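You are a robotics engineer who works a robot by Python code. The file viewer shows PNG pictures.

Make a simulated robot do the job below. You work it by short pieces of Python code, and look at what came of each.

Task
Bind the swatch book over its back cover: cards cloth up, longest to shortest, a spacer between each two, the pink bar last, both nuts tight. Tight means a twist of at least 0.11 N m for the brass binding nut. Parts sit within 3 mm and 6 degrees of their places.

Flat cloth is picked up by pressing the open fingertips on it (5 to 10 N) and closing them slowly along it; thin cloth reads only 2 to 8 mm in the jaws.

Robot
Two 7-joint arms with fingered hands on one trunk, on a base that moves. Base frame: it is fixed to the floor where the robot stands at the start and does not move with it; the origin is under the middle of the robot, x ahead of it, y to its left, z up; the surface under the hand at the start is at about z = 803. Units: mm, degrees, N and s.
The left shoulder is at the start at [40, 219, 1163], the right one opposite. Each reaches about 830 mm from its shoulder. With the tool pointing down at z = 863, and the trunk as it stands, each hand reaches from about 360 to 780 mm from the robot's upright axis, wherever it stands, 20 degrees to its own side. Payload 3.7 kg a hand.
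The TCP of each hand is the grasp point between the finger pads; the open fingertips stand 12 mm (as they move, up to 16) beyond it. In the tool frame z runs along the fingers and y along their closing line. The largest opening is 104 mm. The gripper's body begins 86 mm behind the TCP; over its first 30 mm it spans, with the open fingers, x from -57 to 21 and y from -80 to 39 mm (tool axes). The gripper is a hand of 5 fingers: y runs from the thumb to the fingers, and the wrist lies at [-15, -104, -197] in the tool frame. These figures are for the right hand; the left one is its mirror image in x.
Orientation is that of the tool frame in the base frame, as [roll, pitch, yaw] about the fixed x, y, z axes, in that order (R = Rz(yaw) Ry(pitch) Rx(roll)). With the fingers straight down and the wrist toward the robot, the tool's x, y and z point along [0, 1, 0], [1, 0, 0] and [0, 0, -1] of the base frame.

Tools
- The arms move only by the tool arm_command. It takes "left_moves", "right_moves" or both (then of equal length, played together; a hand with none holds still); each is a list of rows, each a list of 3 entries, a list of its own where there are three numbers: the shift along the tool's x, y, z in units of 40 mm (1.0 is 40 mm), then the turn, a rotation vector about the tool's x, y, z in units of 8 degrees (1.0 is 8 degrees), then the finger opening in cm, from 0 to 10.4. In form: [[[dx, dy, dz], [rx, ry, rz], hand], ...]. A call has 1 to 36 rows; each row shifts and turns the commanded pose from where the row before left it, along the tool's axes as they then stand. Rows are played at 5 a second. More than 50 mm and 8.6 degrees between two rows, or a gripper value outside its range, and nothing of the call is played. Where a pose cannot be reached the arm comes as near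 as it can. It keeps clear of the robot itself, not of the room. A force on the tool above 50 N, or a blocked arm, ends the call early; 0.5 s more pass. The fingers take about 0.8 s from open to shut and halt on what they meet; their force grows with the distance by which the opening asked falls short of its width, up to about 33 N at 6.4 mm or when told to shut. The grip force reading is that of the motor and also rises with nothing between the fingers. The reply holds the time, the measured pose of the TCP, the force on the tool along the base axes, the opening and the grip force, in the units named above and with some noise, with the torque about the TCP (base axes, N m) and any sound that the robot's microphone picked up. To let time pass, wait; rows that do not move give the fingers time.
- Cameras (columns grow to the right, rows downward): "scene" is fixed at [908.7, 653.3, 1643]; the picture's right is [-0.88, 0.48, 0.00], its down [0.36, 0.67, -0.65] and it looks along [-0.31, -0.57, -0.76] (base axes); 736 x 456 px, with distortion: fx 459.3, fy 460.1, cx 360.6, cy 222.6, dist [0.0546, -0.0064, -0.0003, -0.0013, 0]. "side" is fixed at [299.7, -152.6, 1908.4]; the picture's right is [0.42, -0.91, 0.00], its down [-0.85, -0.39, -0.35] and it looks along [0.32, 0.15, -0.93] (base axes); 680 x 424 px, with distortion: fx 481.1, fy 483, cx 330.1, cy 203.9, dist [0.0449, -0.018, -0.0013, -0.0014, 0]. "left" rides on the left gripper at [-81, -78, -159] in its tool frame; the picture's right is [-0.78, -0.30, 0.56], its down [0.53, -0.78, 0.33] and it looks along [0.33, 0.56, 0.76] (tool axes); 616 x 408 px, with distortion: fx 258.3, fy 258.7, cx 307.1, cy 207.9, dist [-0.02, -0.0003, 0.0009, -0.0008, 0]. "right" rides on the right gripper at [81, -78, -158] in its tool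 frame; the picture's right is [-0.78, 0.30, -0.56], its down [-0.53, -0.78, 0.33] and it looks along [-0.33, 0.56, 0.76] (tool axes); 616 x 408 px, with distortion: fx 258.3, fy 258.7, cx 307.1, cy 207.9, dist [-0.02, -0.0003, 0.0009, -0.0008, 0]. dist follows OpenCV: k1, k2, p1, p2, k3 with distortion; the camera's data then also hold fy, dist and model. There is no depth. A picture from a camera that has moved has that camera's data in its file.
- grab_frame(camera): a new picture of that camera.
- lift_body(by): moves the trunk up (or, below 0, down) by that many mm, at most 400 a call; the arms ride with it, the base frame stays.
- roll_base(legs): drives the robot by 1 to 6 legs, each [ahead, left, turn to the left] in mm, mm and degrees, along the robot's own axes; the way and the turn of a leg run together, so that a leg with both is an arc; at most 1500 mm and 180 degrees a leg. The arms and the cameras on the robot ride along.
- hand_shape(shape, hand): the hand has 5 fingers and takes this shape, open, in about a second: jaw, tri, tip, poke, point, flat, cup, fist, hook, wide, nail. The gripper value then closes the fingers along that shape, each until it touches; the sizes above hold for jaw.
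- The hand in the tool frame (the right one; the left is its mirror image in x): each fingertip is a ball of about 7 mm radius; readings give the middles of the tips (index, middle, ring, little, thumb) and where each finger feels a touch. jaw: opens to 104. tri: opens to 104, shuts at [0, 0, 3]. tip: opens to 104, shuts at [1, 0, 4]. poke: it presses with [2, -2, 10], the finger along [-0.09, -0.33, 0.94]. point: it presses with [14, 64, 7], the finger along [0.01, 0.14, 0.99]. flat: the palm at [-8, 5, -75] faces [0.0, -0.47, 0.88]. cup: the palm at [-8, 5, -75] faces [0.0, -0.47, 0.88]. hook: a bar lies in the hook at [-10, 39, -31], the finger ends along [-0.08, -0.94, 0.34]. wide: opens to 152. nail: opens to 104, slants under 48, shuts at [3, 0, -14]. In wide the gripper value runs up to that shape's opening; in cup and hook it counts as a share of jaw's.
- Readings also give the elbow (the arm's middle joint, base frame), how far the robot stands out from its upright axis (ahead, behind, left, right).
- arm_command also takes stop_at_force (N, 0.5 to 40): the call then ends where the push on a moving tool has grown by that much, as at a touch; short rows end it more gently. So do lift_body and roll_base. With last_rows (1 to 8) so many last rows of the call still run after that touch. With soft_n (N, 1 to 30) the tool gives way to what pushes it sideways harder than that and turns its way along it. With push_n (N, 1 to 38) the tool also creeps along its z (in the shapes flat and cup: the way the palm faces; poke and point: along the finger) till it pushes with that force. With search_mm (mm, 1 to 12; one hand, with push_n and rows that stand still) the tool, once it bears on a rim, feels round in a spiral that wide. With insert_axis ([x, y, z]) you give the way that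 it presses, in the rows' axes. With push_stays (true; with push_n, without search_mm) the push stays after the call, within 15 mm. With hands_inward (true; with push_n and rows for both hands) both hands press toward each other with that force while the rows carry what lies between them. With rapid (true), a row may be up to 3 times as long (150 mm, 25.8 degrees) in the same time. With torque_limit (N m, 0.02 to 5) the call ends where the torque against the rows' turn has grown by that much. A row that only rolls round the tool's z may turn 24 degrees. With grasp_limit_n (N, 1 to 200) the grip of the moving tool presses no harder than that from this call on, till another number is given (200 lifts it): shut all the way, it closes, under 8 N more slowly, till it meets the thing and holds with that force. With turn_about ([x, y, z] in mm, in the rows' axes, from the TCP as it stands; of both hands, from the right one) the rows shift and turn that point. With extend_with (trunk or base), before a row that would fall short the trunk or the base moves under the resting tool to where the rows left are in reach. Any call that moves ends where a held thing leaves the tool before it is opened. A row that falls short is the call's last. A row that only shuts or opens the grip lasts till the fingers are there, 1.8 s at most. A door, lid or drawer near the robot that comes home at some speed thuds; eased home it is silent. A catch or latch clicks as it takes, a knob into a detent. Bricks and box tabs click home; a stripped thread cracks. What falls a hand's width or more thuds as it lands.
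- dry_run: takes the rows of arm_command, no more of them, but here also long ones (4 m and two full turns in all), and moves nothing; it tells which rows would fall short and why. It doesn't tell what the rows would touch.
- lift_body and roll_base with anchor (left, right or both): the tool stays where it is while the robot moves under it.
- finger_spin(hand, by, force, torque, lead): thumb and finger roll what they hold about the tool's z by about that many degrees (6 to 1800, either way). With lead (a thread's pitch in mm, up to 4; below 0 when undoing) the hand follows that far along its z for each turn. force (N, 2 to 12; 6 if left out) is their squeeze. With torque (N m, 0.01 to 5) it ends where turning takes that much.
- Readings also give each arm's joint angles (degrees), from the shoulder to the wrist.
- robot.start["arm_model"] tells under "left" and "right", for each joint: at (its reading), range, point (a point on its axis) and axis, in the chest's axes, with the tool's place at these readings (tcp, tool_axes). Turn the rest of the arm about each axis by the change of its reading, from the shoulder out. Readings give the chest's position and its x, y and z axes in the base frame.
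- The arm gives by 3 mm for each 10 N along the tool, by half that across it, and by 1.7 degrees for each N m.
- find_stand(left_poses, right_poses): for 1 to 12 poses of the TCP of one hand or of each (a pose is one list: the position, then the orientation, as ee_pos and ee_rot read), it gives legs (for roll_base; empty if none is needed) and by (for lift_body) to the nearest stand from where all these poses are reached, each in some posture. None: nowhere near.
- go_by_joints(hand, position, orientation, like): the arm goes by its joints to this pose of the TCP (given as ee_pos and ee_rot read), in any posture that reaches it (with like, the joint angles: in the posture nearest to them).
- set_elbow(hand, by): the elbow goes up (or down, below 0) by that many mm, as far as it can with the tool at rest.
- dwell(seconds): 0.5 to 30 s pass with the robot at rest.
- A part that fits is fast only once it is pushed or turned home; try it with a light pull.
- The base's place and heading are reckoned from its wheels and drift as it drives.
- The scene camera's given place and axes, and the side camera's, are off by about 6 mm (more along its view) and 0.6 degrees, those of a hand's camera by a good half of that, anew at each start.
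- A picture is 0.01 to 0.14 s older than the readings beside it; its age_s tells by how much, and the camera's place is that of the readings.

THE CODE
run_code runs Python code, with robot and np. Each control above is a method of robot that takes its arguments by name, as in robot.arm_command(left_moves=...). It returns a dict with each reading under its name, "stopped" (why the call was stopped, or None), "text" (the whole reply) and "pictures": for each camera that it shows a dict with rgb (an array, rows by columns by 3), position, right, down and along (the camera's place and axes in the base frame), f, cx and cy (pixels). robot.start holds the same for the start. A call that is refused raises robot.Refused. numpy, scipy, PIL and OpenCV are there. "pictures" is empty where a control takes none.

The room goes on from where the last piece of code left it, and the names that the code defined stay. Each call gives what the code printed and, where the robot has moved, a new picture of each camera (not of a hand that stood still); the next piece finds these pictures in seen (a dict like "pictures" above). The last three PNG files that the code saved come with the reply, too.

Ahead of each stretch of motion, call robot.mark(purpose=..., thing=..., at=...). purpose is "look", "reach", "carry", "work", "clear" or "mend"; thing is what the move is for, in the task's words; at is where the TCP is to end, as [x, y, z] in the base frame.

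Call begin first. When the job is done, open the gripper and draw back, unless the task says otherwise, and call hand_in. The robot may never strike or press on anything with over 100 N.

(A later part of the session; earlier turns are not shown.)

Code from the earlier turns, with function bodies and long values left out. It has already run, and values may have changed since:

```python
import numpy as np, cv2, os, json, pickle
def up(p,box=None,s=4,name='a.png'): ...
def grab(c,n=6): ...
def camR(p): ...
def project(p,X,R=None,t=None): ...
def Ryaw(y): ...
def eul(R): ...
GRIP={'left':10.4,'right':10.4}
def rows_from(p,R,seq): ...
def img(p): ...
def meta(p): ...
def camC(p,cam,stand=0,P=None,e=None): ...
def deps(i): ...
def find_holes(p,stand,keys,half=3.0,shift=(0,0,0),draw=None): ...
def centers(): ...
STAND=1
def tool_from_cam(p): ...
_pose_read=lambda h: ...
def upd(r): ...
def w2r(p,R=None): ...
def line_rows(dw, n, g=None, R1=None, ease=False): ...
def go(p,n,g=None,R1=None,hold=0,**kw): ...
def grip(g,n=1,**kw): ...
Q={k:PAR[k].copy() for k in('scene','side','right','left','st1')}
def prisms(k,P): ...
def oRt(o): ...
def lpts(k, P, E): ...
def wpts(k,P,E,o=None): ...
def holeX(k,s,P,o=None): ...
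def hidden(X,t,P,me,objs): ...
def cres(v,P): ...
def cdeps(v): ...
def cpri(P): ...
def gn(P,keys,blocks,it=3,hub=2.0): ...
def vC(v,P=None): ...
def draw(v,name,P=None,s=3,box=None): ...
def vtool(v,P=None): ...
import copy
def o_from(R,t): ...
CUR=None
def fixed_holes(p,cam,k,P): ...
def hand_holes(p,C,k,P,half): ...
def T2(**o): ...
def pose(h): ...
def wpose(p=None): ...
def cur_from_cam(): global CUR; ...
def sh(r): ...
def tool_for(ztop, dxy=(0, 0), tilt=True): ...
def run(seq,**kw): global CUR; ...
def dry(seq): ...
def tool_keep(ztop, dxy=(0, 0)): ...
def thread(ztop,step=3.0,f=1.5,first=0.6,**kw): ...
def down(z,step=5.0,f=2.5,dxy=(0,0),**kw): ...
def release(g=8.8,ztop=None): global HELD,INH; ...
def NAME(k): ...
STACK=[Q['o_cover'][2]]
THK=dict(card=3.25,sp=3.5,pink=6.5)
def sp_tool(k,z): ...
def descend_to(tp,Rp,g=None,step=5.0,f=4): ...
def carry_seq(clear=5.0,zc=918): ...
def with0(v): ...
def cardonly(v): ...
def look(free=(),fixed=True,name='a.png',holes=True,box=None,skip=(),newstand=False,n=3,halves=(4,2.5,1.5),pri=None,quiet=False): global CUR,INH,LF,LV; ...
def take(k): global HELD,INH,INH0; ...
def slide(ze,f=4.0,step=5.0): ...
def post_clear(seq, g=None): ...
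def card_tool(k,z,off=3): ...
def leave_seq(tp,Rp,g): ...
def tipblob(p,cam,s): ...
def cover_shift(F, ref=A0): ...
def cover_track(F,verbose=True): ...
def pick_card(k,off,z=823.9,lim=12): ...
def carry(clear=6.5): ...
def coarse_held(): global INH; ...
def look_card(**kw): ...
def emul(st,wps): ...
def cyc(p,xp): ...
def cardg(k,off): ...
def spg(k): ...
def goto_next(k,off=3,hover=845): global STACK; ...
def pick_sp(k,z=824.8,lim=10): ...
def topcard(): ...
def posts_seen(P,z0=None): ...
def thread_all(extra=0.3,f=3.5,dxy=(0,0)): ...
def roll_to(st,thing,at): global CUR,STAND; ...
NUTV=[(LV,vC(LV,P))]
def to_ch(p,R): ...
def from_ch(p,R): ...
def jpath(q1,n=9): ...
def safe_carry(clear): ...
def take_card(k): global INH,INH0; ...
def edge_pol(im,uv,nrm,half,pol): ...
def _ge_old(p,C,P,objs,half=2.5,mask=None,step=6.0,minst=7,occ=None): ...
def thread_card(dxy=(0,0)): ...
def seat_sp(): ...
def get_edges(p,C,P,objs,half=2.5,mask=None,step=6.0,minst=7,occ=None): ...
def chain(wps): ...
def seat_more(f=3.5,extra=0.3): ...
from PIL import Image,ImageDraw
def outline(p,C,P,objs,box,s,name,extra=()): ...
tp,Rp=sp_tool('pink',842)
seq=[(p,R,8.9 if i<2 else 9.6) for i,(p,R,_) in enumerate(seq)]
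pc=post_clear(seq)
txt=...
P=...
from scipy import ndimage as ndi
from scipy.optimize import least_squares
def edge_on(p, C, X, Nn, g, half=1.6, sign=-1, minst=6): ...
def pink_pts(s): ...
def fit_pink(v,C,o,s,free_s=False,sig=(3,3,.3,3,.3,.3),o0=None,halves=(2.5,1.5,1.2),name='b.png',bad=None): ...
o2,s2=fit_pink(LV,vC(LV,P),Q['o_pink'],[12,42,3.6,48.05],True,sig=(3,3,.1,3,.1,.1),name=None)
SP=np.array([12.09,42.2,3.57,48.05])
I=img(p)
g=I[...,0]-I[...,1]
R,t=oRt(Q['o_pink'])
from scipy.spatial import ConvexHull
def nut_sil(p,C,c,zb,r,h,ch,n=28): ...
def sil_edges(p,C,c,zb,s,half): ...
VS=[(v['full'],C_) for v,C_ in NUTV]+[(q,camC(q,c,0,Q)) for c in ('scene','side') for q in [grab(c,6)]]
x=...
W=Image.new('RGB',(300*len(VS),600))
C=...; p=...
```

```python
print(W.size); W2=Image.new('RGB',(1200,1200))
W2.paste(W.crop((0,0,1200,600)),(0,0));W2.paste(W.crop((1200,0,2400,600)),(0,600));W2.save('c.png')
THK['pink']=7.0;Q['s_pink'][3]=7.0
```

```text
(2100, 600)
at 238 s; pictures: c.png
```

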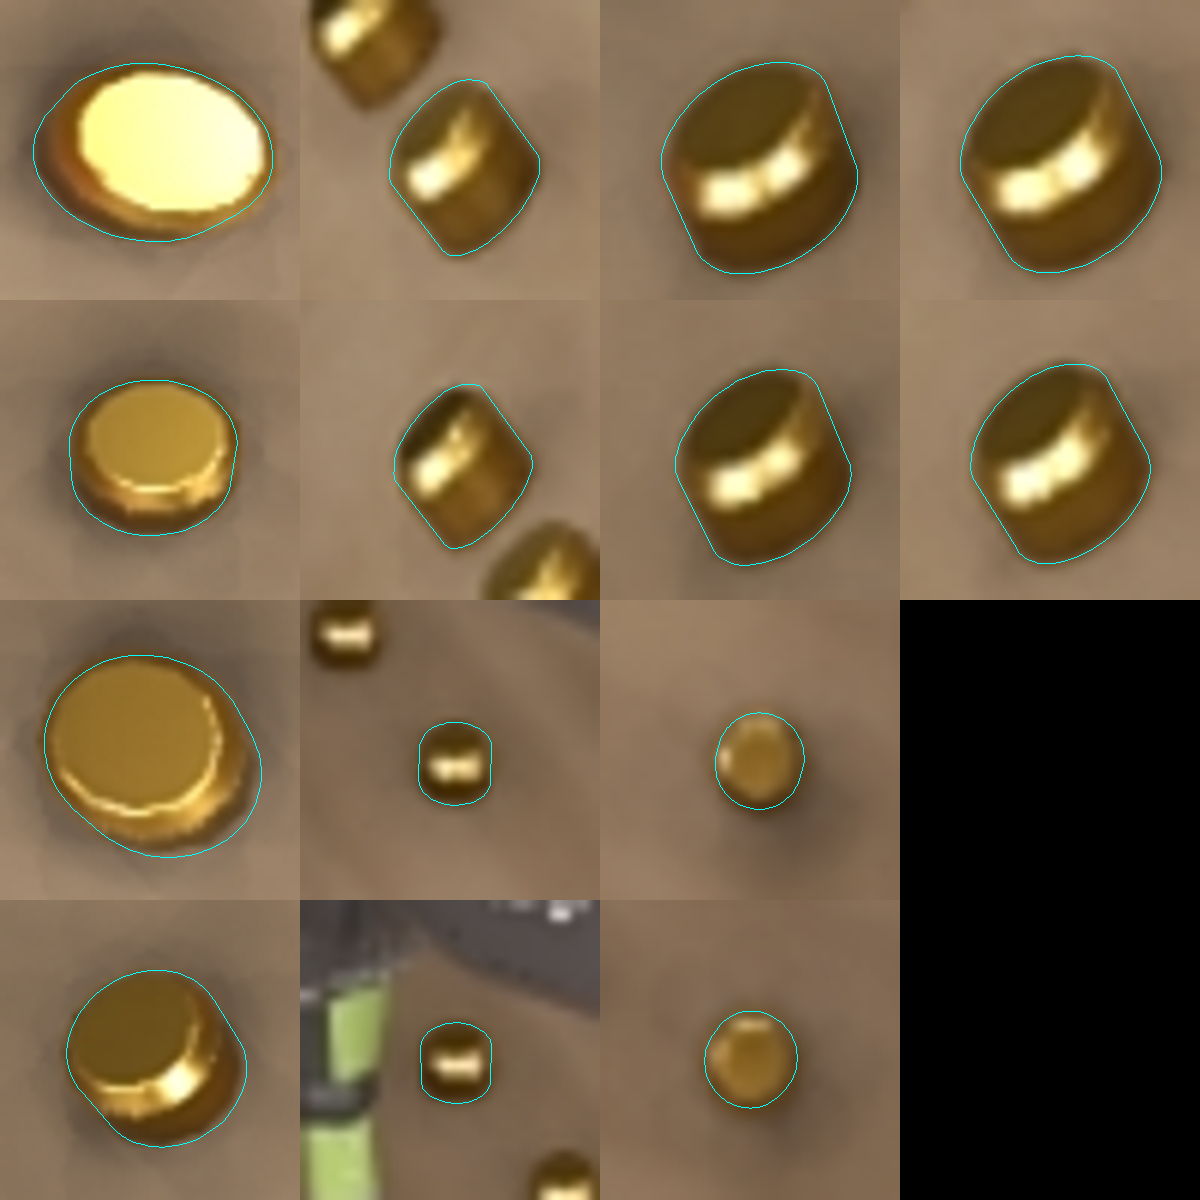

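```python
tp,Rp=sp_tool('pink',823.0)
seq=descend_to(tp+[0,0,3.5],Rp,9.4)+[(tp+[0,0,1.7],Rp,9.4),(tp,Rp,9.4)]
r=run(seq,stop_at_force=2.5)
def look_pink(sig=(3,3,.1,3,.1,.1),name='b.png'):
    # tool pose from the bar, taken as lying where it was measured
    global CUR,LV
    p=grab('left',4);m_=meta(p);m_['_R']=camR(p);P=copy.deepcopy(Q);P['e']=np.zeros(6);v=dict(p=m_,full=p,cam='left',stand=STAND,pts={},lines={},edges={},e='e');LV=v
    o,_=fit_pink(v,vC(v,P),Q['o_pink'],SP,sig=sig,name=name,halves=(3,2,1.2),bad=lambda X,K:(K==1)&(X[:,1]>0));t,R=vtool(v,P);Ro,to=oRt(o)
    print('tool',t.round(2),eul(R).round(2),'bar in hand',(R.T@(to-t)).round(2),o_from(Ryaw(0)@R.T@Ro,np.zeros(3))[3:].round(2));return t,R,o
t,R,o=look_pink(sig=(3,3,2,3,.2,.2))
```

```text
t 239.1 stopped: None | read [518.6, -159.9, 823.5] [-179.9, -0.1, 0.1] F [-0.3, -0.4, 1.0] T [0.0, -0.01, 0.01] w 95.0 gf 0.1 q [8.5, 99.7, -32.8, 124.0, 88.2, -27.7, -5.9]
   {'left_fingertips': [[-6.4, 53.2, 3.6], [10.8, 54.1, 4.4], [26.5, 54.5, 0.0], [42.9, 53.6, -16.8], [0.2, -55.9, 3.4]], 'left_touch': [None, [7.6, 55.9, 12.0], None, None, None]}
pink [ 522.23 -163.74  820.36    0.24   -0.02    0.08] [12.09 42.2   3.57 48.05] sd [0.19 0.17 0.38 0.13 0.19 0.2 ] n [np.int64(34), np.int64(1), np.int64(40)] rms 0.13
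tool [ 519.45 -163.8   823.8 ] [-179.99   -0.09    0.06] bar in hand [ 2.77 -0.05  3.45] [0.18 0.07 0.07]
at 239 s; pictures: scene, left, side, b.png
```

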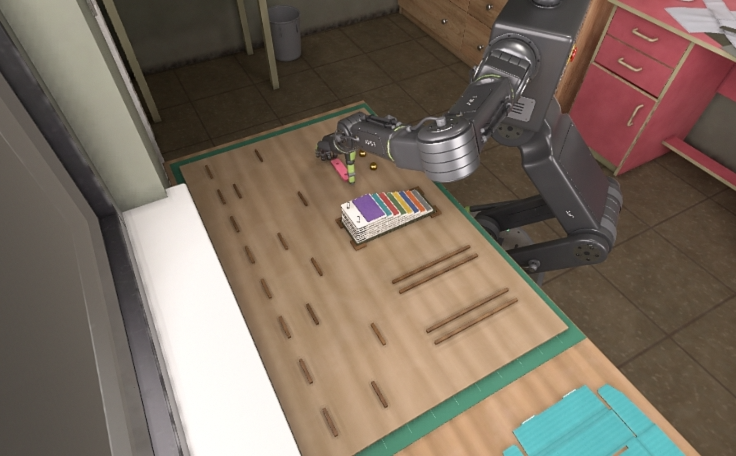

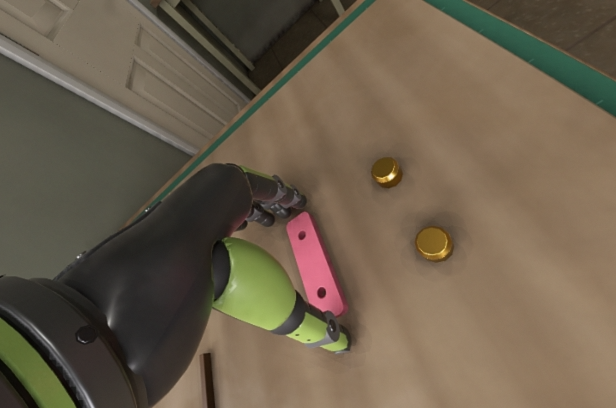

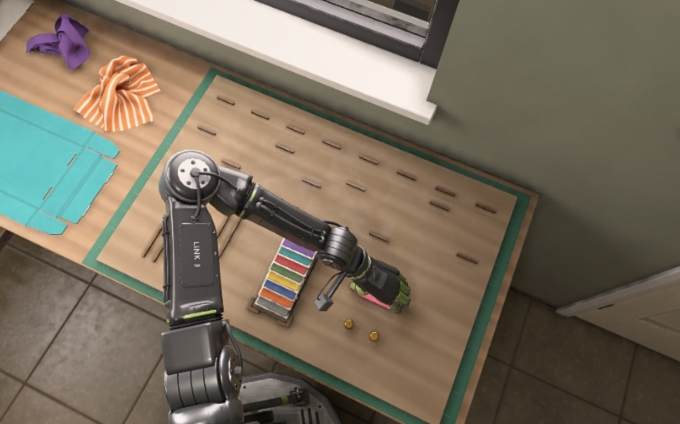

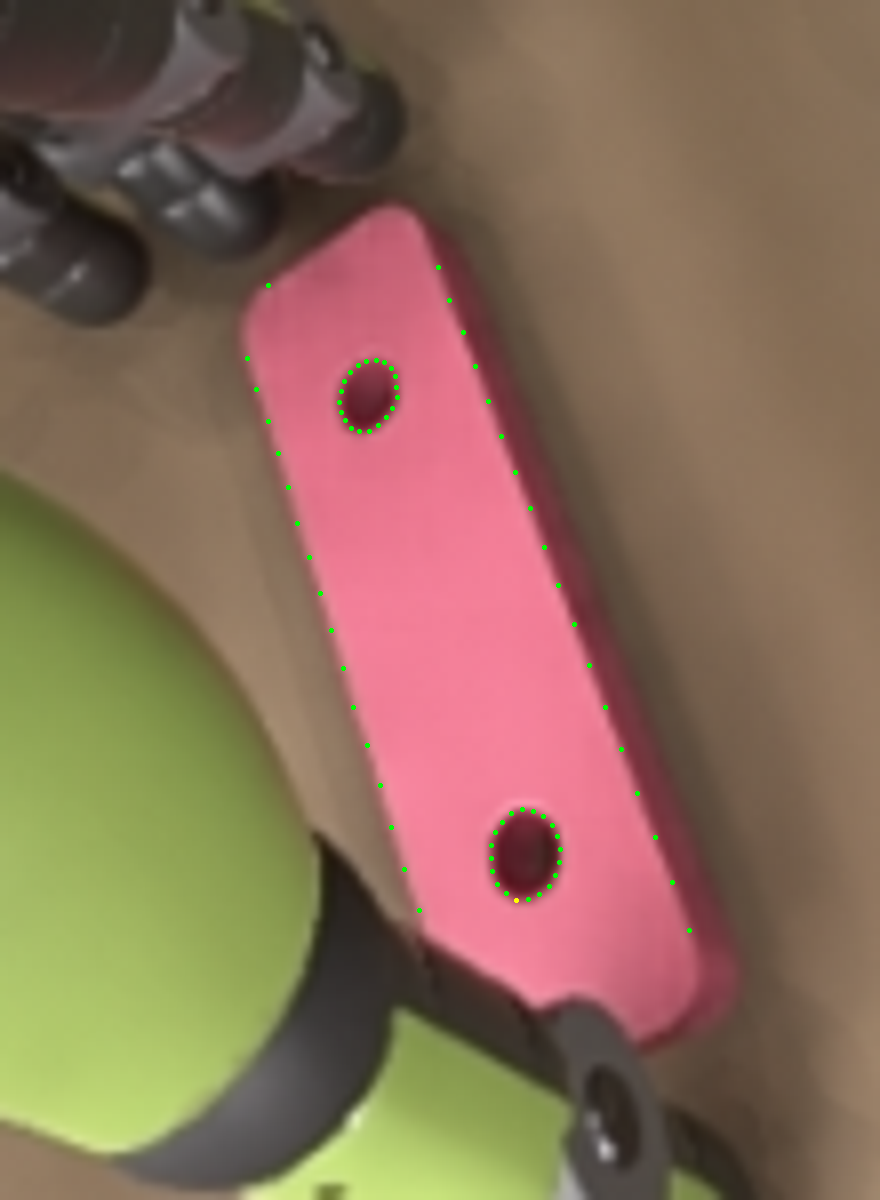

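```python
r=run([(CUR[0]+[0,0,-0.5],CUR[1],7.8)],grasp_limit_n=10)
t,R,o=look_pink(sig=(3,3,2,3,1,.5))
```

```text
t 240.4 stopped: None | read [518.7, -159.8, 823.7] [-179.9, -0.1, 0.1] F [-0.2, 0.0, 0.8] T [0.01, -0.01, -0.02] w 82.6 gf 10.3 q [8.5, 99.7, -32.8, 124.0, 88.2, -27.7, -5.9]
   {'left_fingertips': [[-6.0, 47.8, 4.1], [11.2, 48.4, 4.2], [27.0, 43.2, -0.1], [42.1, 43.7, -14.2], [0.1, -46.7, 3.9]], 'left_touch': [[-5.3, 42.9, 4.3], [9.7, 43.3, 3.6], None, None, [0.3, -40.8, 3.8]]}
pink [ 522.36 -164.76  820.53    0.06    0.18    0.12] [12.09 42.2   3.57 48.05] sd [0.31 0.26 0.61 0.23 0.66 0.41] n [np.int64(35), np.int64(0), np.int64(40)] rms 0.11
tool [ 519.51 -163.86  823.96] [-179.94   -0.1     0.07] bar in hand [2.85 0.91 3.44] [-0.01  0.28  0.06]
at 241 s; pictures: scene, left, side, b.png
```

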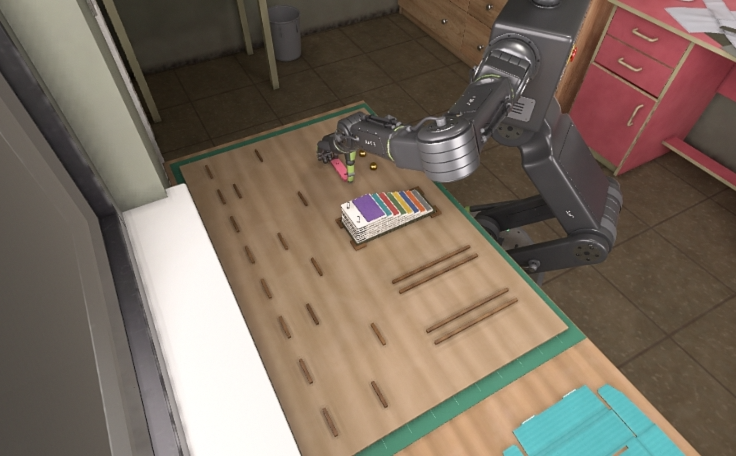

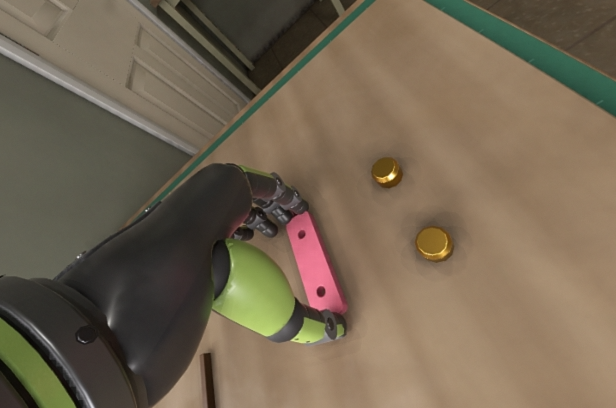

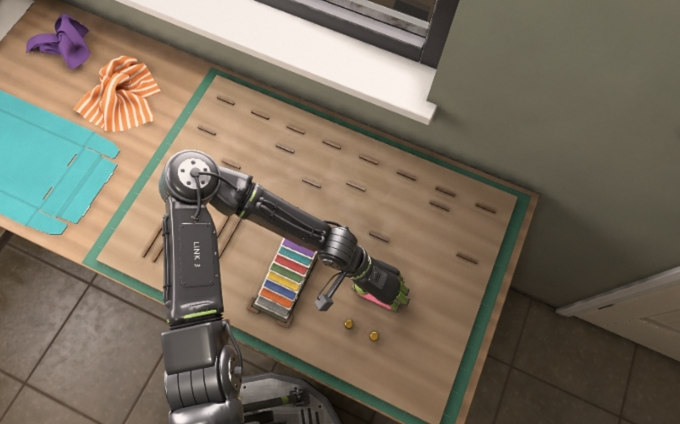

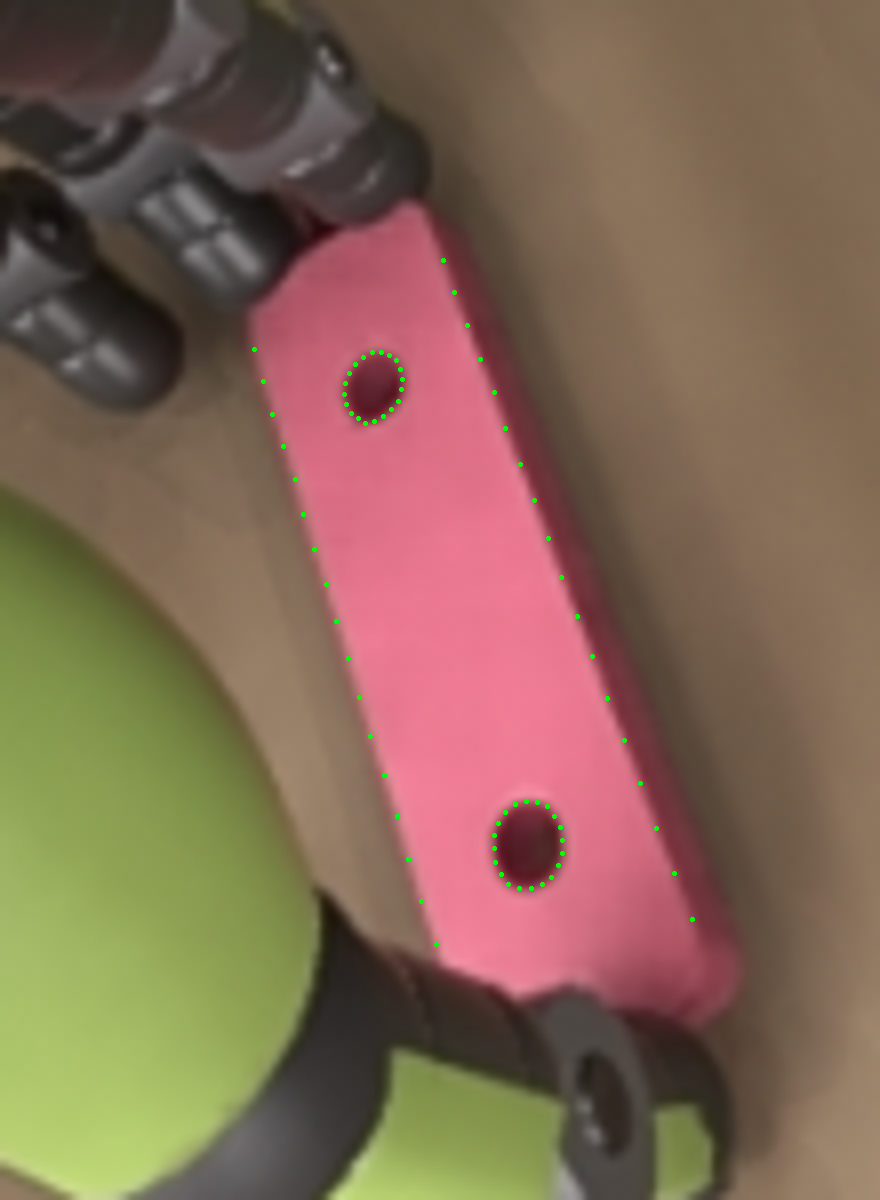

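```python
Ro,to=oRt(o);HELD='pink';INH=INH0=(R.T@Ro,R.T@(to-t));CUR=((CUR[0]+t)/2,CUR[1]);THK['pink']=7.8
print(NAME('pink'))
def look_bar(name='a.png',box=(200,60,616,408),fit=True,**kw):
    global HELD,INH
    t,R=CUR;Q['o_pink']=o_from(R@INH[0],t+R@INH[1]);HELD=None
    try: P=look(skip=['pink'],holes=False,fixed=False,name=name,box=box,n=5,**kw)
    finally: HELD='pink'
    t,R=CUR;o=o_from(R@INH[0],t+R@INH[1])
    if fit: o,_=fit_pink(LV,vC(LV,P),o,SP,sig=(2,2,.4,2,2,.4),halves=(3,2,1.2),bad=lambda X,K:(K==1))
    Q['o_pink']=o;Ro,to=oRt(o);INH=(R.T@Ro,R.T@(to-t));print('to posts',(o-Q['o_cover'])[[0,1,3]].round(2),'in hand',INH[1].round(2),o_from(Ryaw(0)@INH[0],np.zeros(3))[3:].round(2));return P
if safe_carry(4.5):
    P=look_bar(halves=(5,3,2,1.5),free=['purple']); posts_seen(P,876)
```

```text
pink bar
every row is in reach
t 243.9 stopped: None | read [587.6, 39.5, 906.5] [-179.9, -0.1, 0.1] F [-0.1, -0.8, -0.1] T [-0.01, 0.01, -0.02] w 82.5 gf 9.6 q [56.0, 126.1, -77.1, 110.2, 141.0, -50.3, -70.6]
   {'left_fingertips': [[-6.1, 47.4, 4.0], [11.2, 48.4, 4.2], [27.0, 43.2, -0.1], [42.1, 43.7, -14.2], [0.1, -46.7, 3.9]], 'left_touch': [[-5.1, 43.8, 4.4], [9.4, 42.5, 3.9], None, None, [-0.6, -40.5, 4.8]]}
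tool [587.28  36.88 907.3 ] [179.92  -0.05  -0.14] e [-0.09  0.03 -0.23  0.53  0.52  1.43] sd [0.32 0.38 0.35] rms 0.41 190 []
   purple [590.57  34.69 874.78   0.99  -0.    -0.  ] +- [0.12 0.24 0.65 0.16 0.05 0.05] n 37 | to posts [-0.28  0.14  1.05]
pink [589.96  36.55 904.15   0.33   0.45  -0.16] [12.09 42.2   3.57 48.05] sd [0.22 0.19 0.42 0.18 0.63 0.32] n [np.int64(35), np.int64(0), np.int64(40)] rms 0.26
to posts [-0.89  2.    0.39] in hand [2.68 0.32 3.15] [ 0.47  0.5  -0.08]
post L [-0.29 -0.47] 4.89 [0.78 0.7 ]
post R [-0.12 -0.1 ] 5.55 [0.63 1.03]
at 244 s; pictures: scene, left, side, a.png, b.png
```

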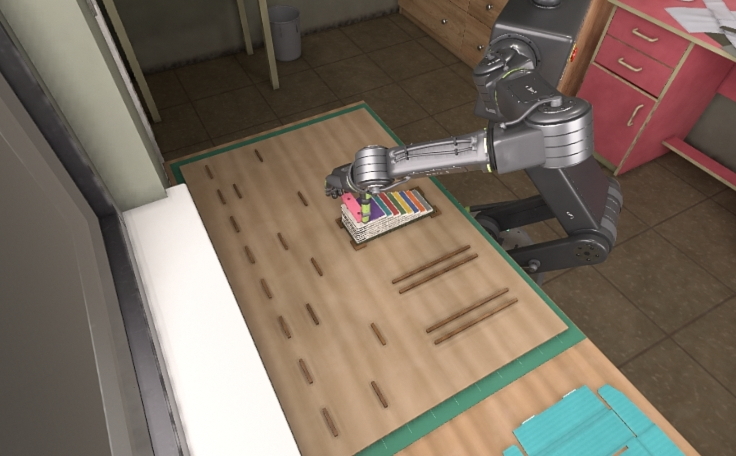

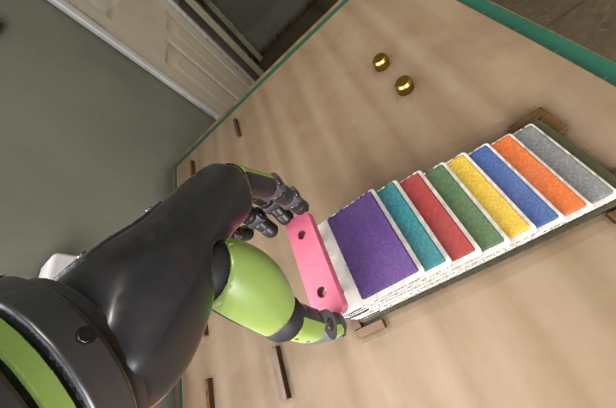

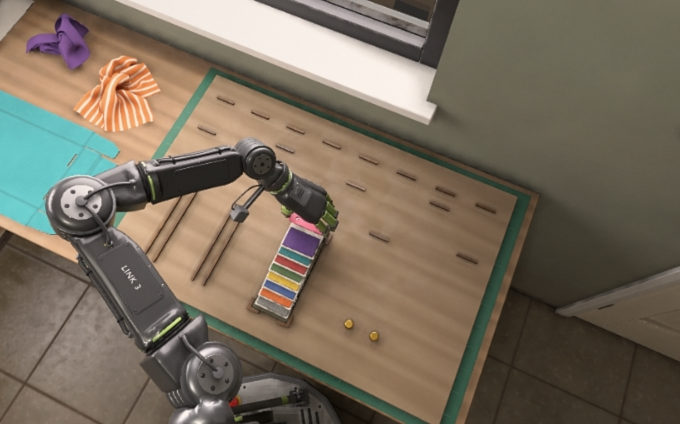

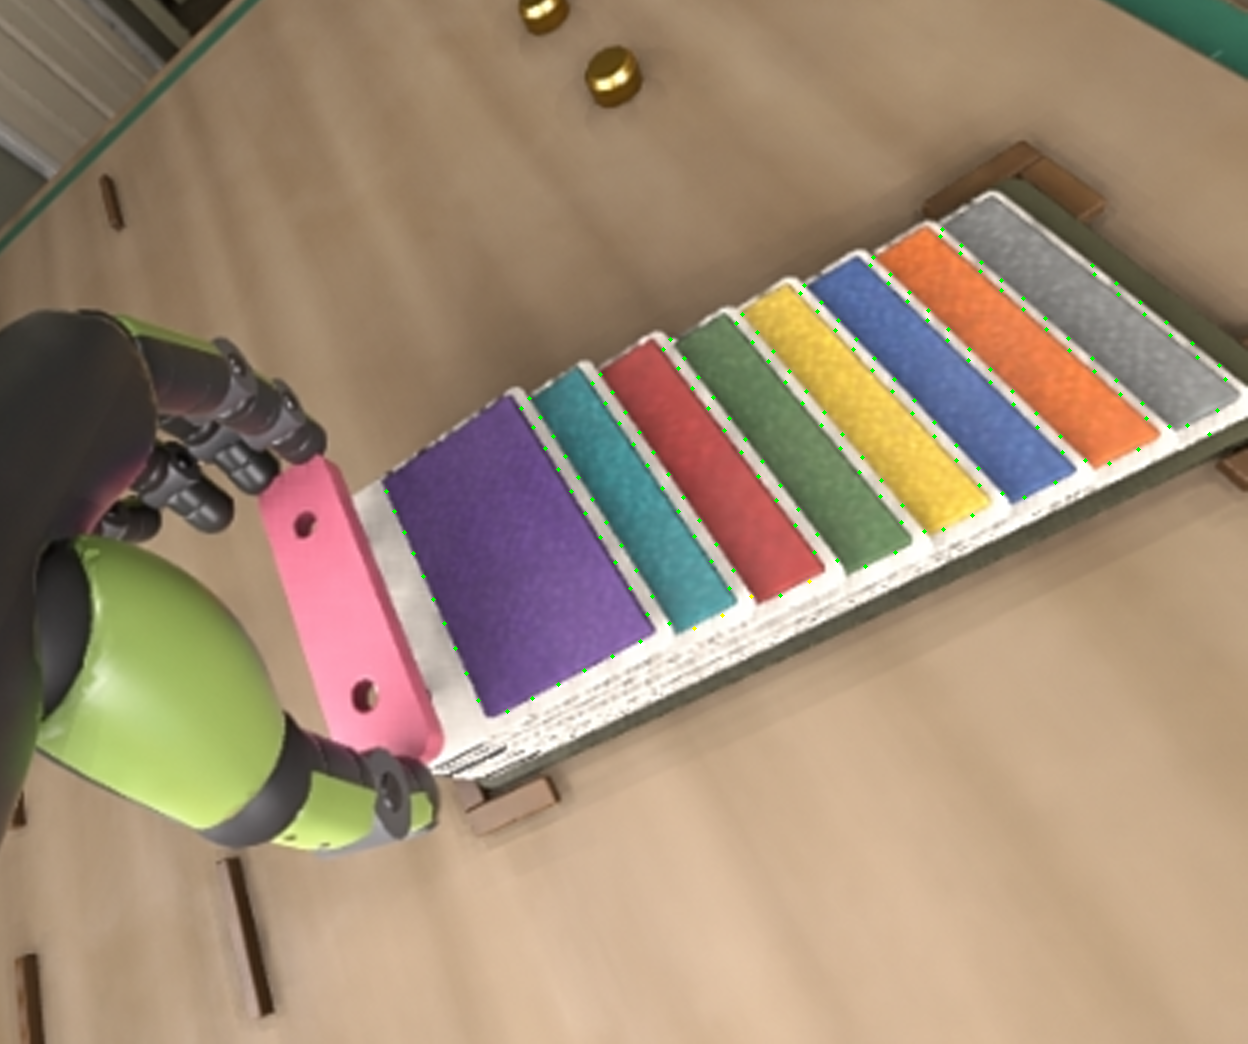

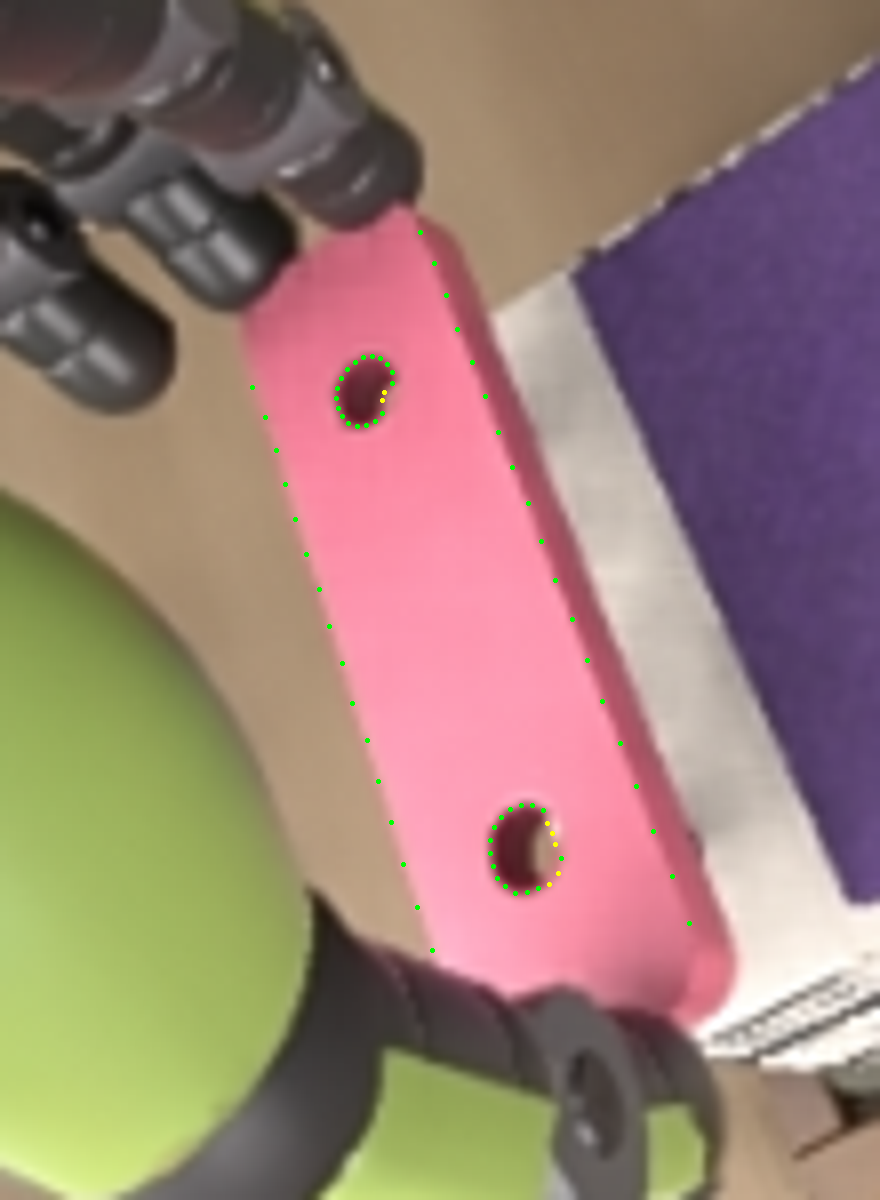

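```python
g=GRIP['left'];STACK[-1]=874.0;Q['o_purple'][2]=874.4
r=run([(*tool_keep(902.5),g),(*tool_keep(900.5),g)],stop_at_force=2.5)
P=look_bar(name=None,halves=(3,2,1.5));d=(Q['o_pink']-Q['o_cover'])[:2]
if np.linalg.norm(d)<1.2:
    zs=[899.8,897,894,891,887.5,884.5,STACK[-1]+THK['pink']-0.2]
    r=run([(*tool_keep(z),g) for z in zs],stop_at_force=3.5)
    P=look_bar(halves=(3,2,1.5),fit=False);up(LF['scene'],(310,160,450,260),8,'b.png')
```

```text
t 244.7 stopped: None | read [588.8, 39.0, 903.0] [179.8, -0.1, -0.4] F [0.2, -0.1, 0.5] T [0.01, 0.0, -0.03] w 82.5 gf 10.1 q [56.0, 125.2, -77.4, 109.9, 140.7, -50.1, -70.8]
   {'left_fingertips': [[-6.1, 47.4, 4.0], [11.2, 48.4, 4.2], [27.0, 43.2, -0.1], [42.1, 43.7, -14.2], [0.1, -46.7, 3.9]], 'left_touch': [[-5.0, 44.1, 3.5], [8.1, 42.4, 4.3], None, None, [-0.4, -40.4, 4.9]]}
tool [588.39  33.97 902.9 ] [179.91   0.05  -0.67] e [-0.08  0.07 -0.15  0.87  1.48  1.26] sd [0.27 0.34 0.22] rms 0.41 184 []
pink [591.13  33.5  899.89  -0.3    0.22  -0.  ] [12.09 42.2   3.57 48.05] sd [0.19 0.17 0.37 0.18 0.62 0.32] n [np.int64(35), np.int64(0), np.int64(40)] rms 0.33
to posts [ 0.28 -1.05 -0.25] in hand [2.75 0.43 3.01] [0.37 0.17 0.08]
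t 246.7 stopped: stopped in row 7 (left hand): the force on the tool changed by as much as was asked; the commanded pose now lies on the row's line, as far along as the tool got | read [588.8, 38.1, 890.0] [179.9, 0.1, 0.1] F [-0.5, 0.1, 1.8] T [0.01, -0.02, 0.0] w 82.3 gf 10.3 q [56.5, 124.5, -79.7, 109.9, 140.3, -48.3, -71.4]
   {'left_fingertips': [[-6.1, 47.4, 4.0], [11.5, 47.5, 4.7], [27.0, 43.2, -0.1], [42.1, 43.7, -14.2], [0.1, -47.4, 2.6]], 'left_touch': [[-4.6, 41.8, 4.3], [8.9, 42.3, 3.7], None, None, [0.1, -42.6, 4.1]], 'stopped in row 7 (left hand)': "the force on the tool changed by as much as was asked; the commanded pose now lies on the row's line, as far along as the tool got"}
tool [588.31  34.8  891.01] [179.91   0.04  -0.16] e [-0.08  0.11 -0.22  0.94  0.59  0.86] sd [0.25 0.31 0.2 ] rms 0.4 184 []
to posts [ 0.2  -0.19  0.27] in hand [2.75 0.43 3.01] [0.37 0.17 0.08]
at 247 s; pictures: scene, left, side, a.png, b.png
```

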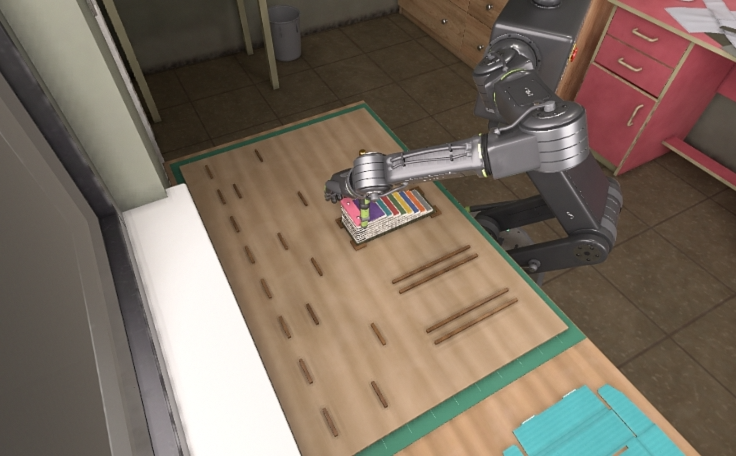

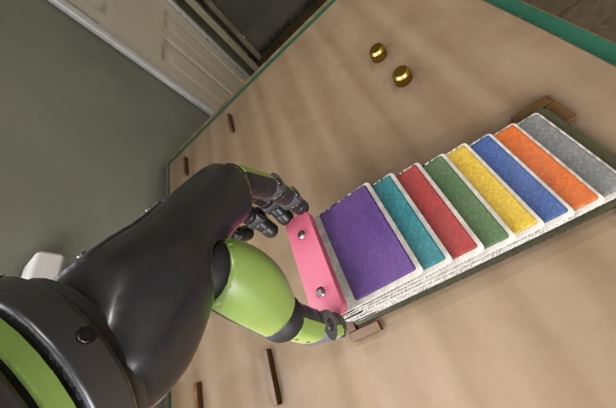

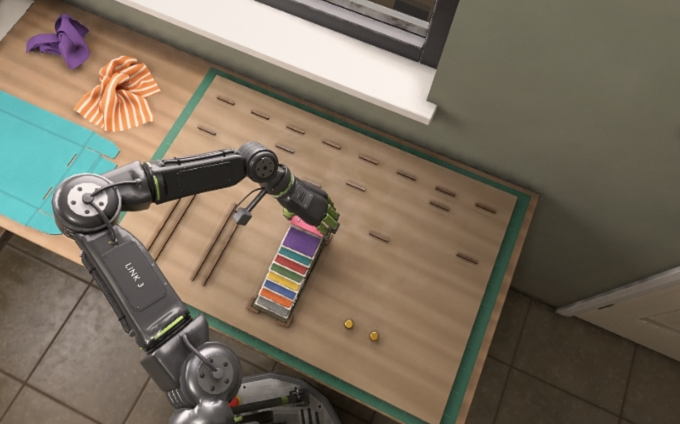

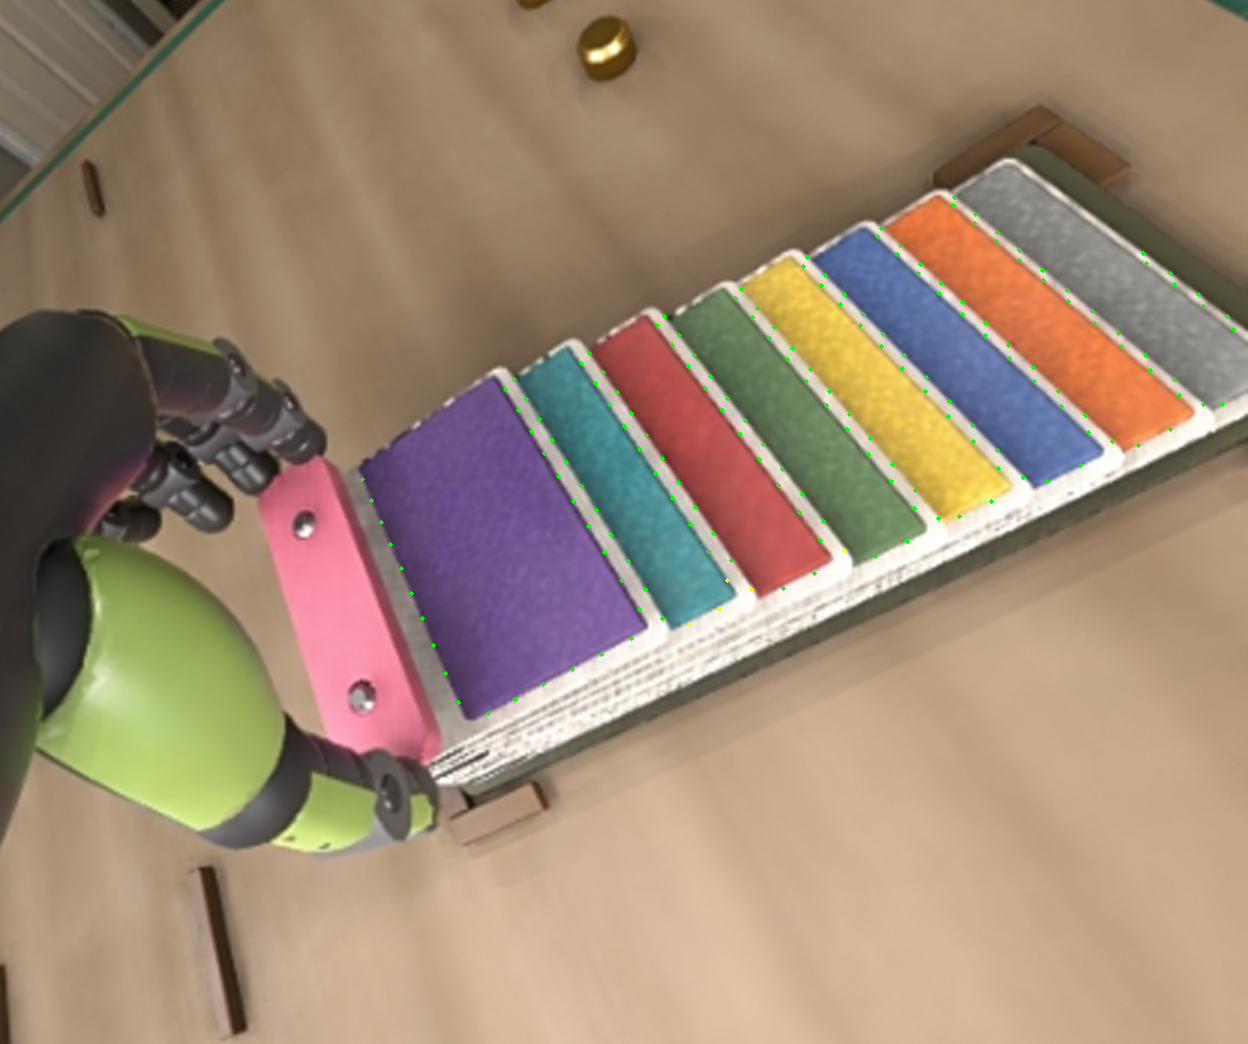

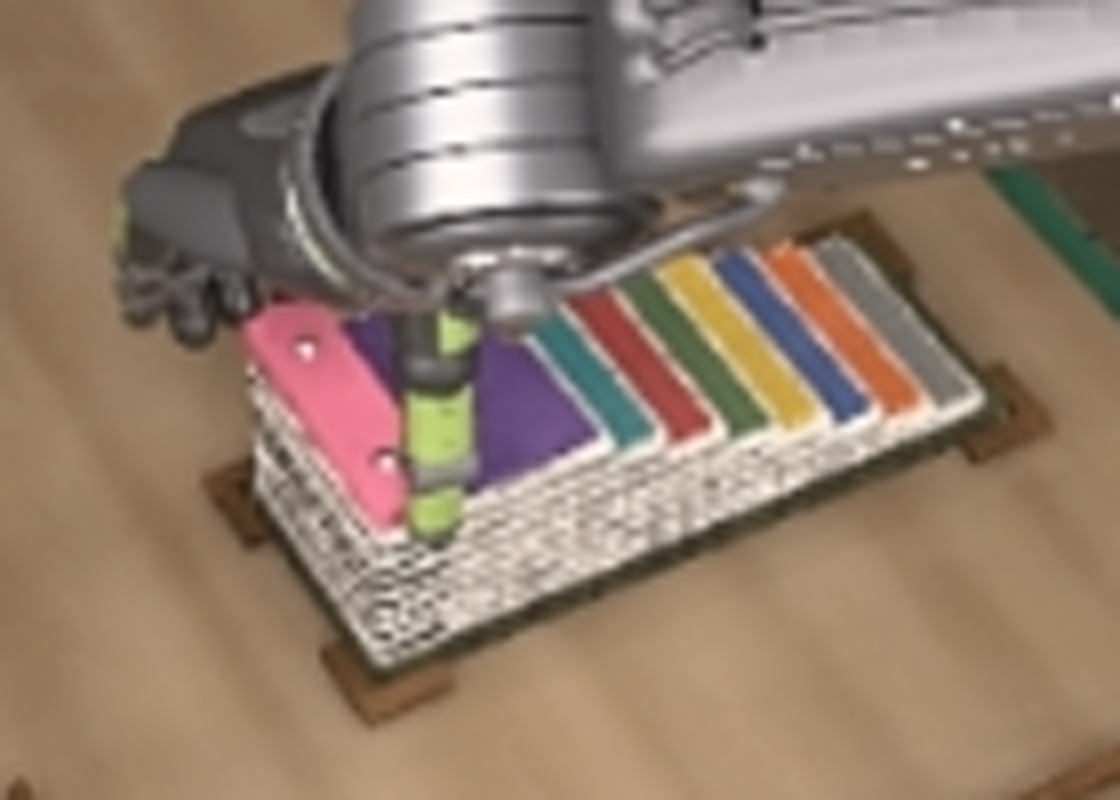

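```python
g=GRIP['left']
r=run([(*tool_keep(z),g) for z in [886.5,884,STACK[-1]+THK['pink']-0.5]],stop_at_force=6)
P=look_bar(halves=(3,2,1.5),fit=True);up(LF['scene'],(310,160,450,260),8,'c.png')
```

```text
t 248.1 stopped: stopped in row 3 (left hand): the force on the tool changed by as much as was asked; the commanded pose now lies on the row's line, as far along as the tool got | read [587.8, 37.5, 888.3] [179.9, 0.0, -0.4] F [-0.2, 1.2, -0.9] T [0.03, 0.01, 0.01] w 82.2 gf 10.0 q [56.7, 124.2, -80.0, 109.8, 140.2, -48.5, -71.8]
   {'left_fingertips': [[-6.1, 47.4, 4.0], [11.5, 47.5, 4.7], [27.0, 43.2, -0.1], [42.1, 43.7, -14.2], [0.1, -47.4, 2.6]], 'left_touch': [[-5.5, 41.9, 3.9], [10.1, 41.9, 4.4], None, None, [-0.3, -41.8, 2.4]], 'stopped in row 3 (left hand)': "the force on the tool changed by as much as was asked; the commanded pose now lies on the row's line, as far along as the tool got"}
tool [587.82  34.79 889.14] [179.9    0.14  -0.65] e [-0.08  0.11 -0.25  1.01  0.3   0.22] sd [0.25 0.31 0.2 ] rms 0.41 183 []
pink [591.4   33.61 886.53  -0.6   -7.7   -0.38] [12.09 42.2   3.57 48.05] sd [0.28 0.25 0.54 0.18 1.02 0.44] n [np.int64(33), np.int64(0), np.int64(33)] rms 0.39
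to posts [ 0.55 -0.94 -0.55] in hand [3.6  1.14 2.61] [ 0.04 -7.84 -0.28]
at 248 s; pictures: scene, side, a.png, b.png, c.png
```

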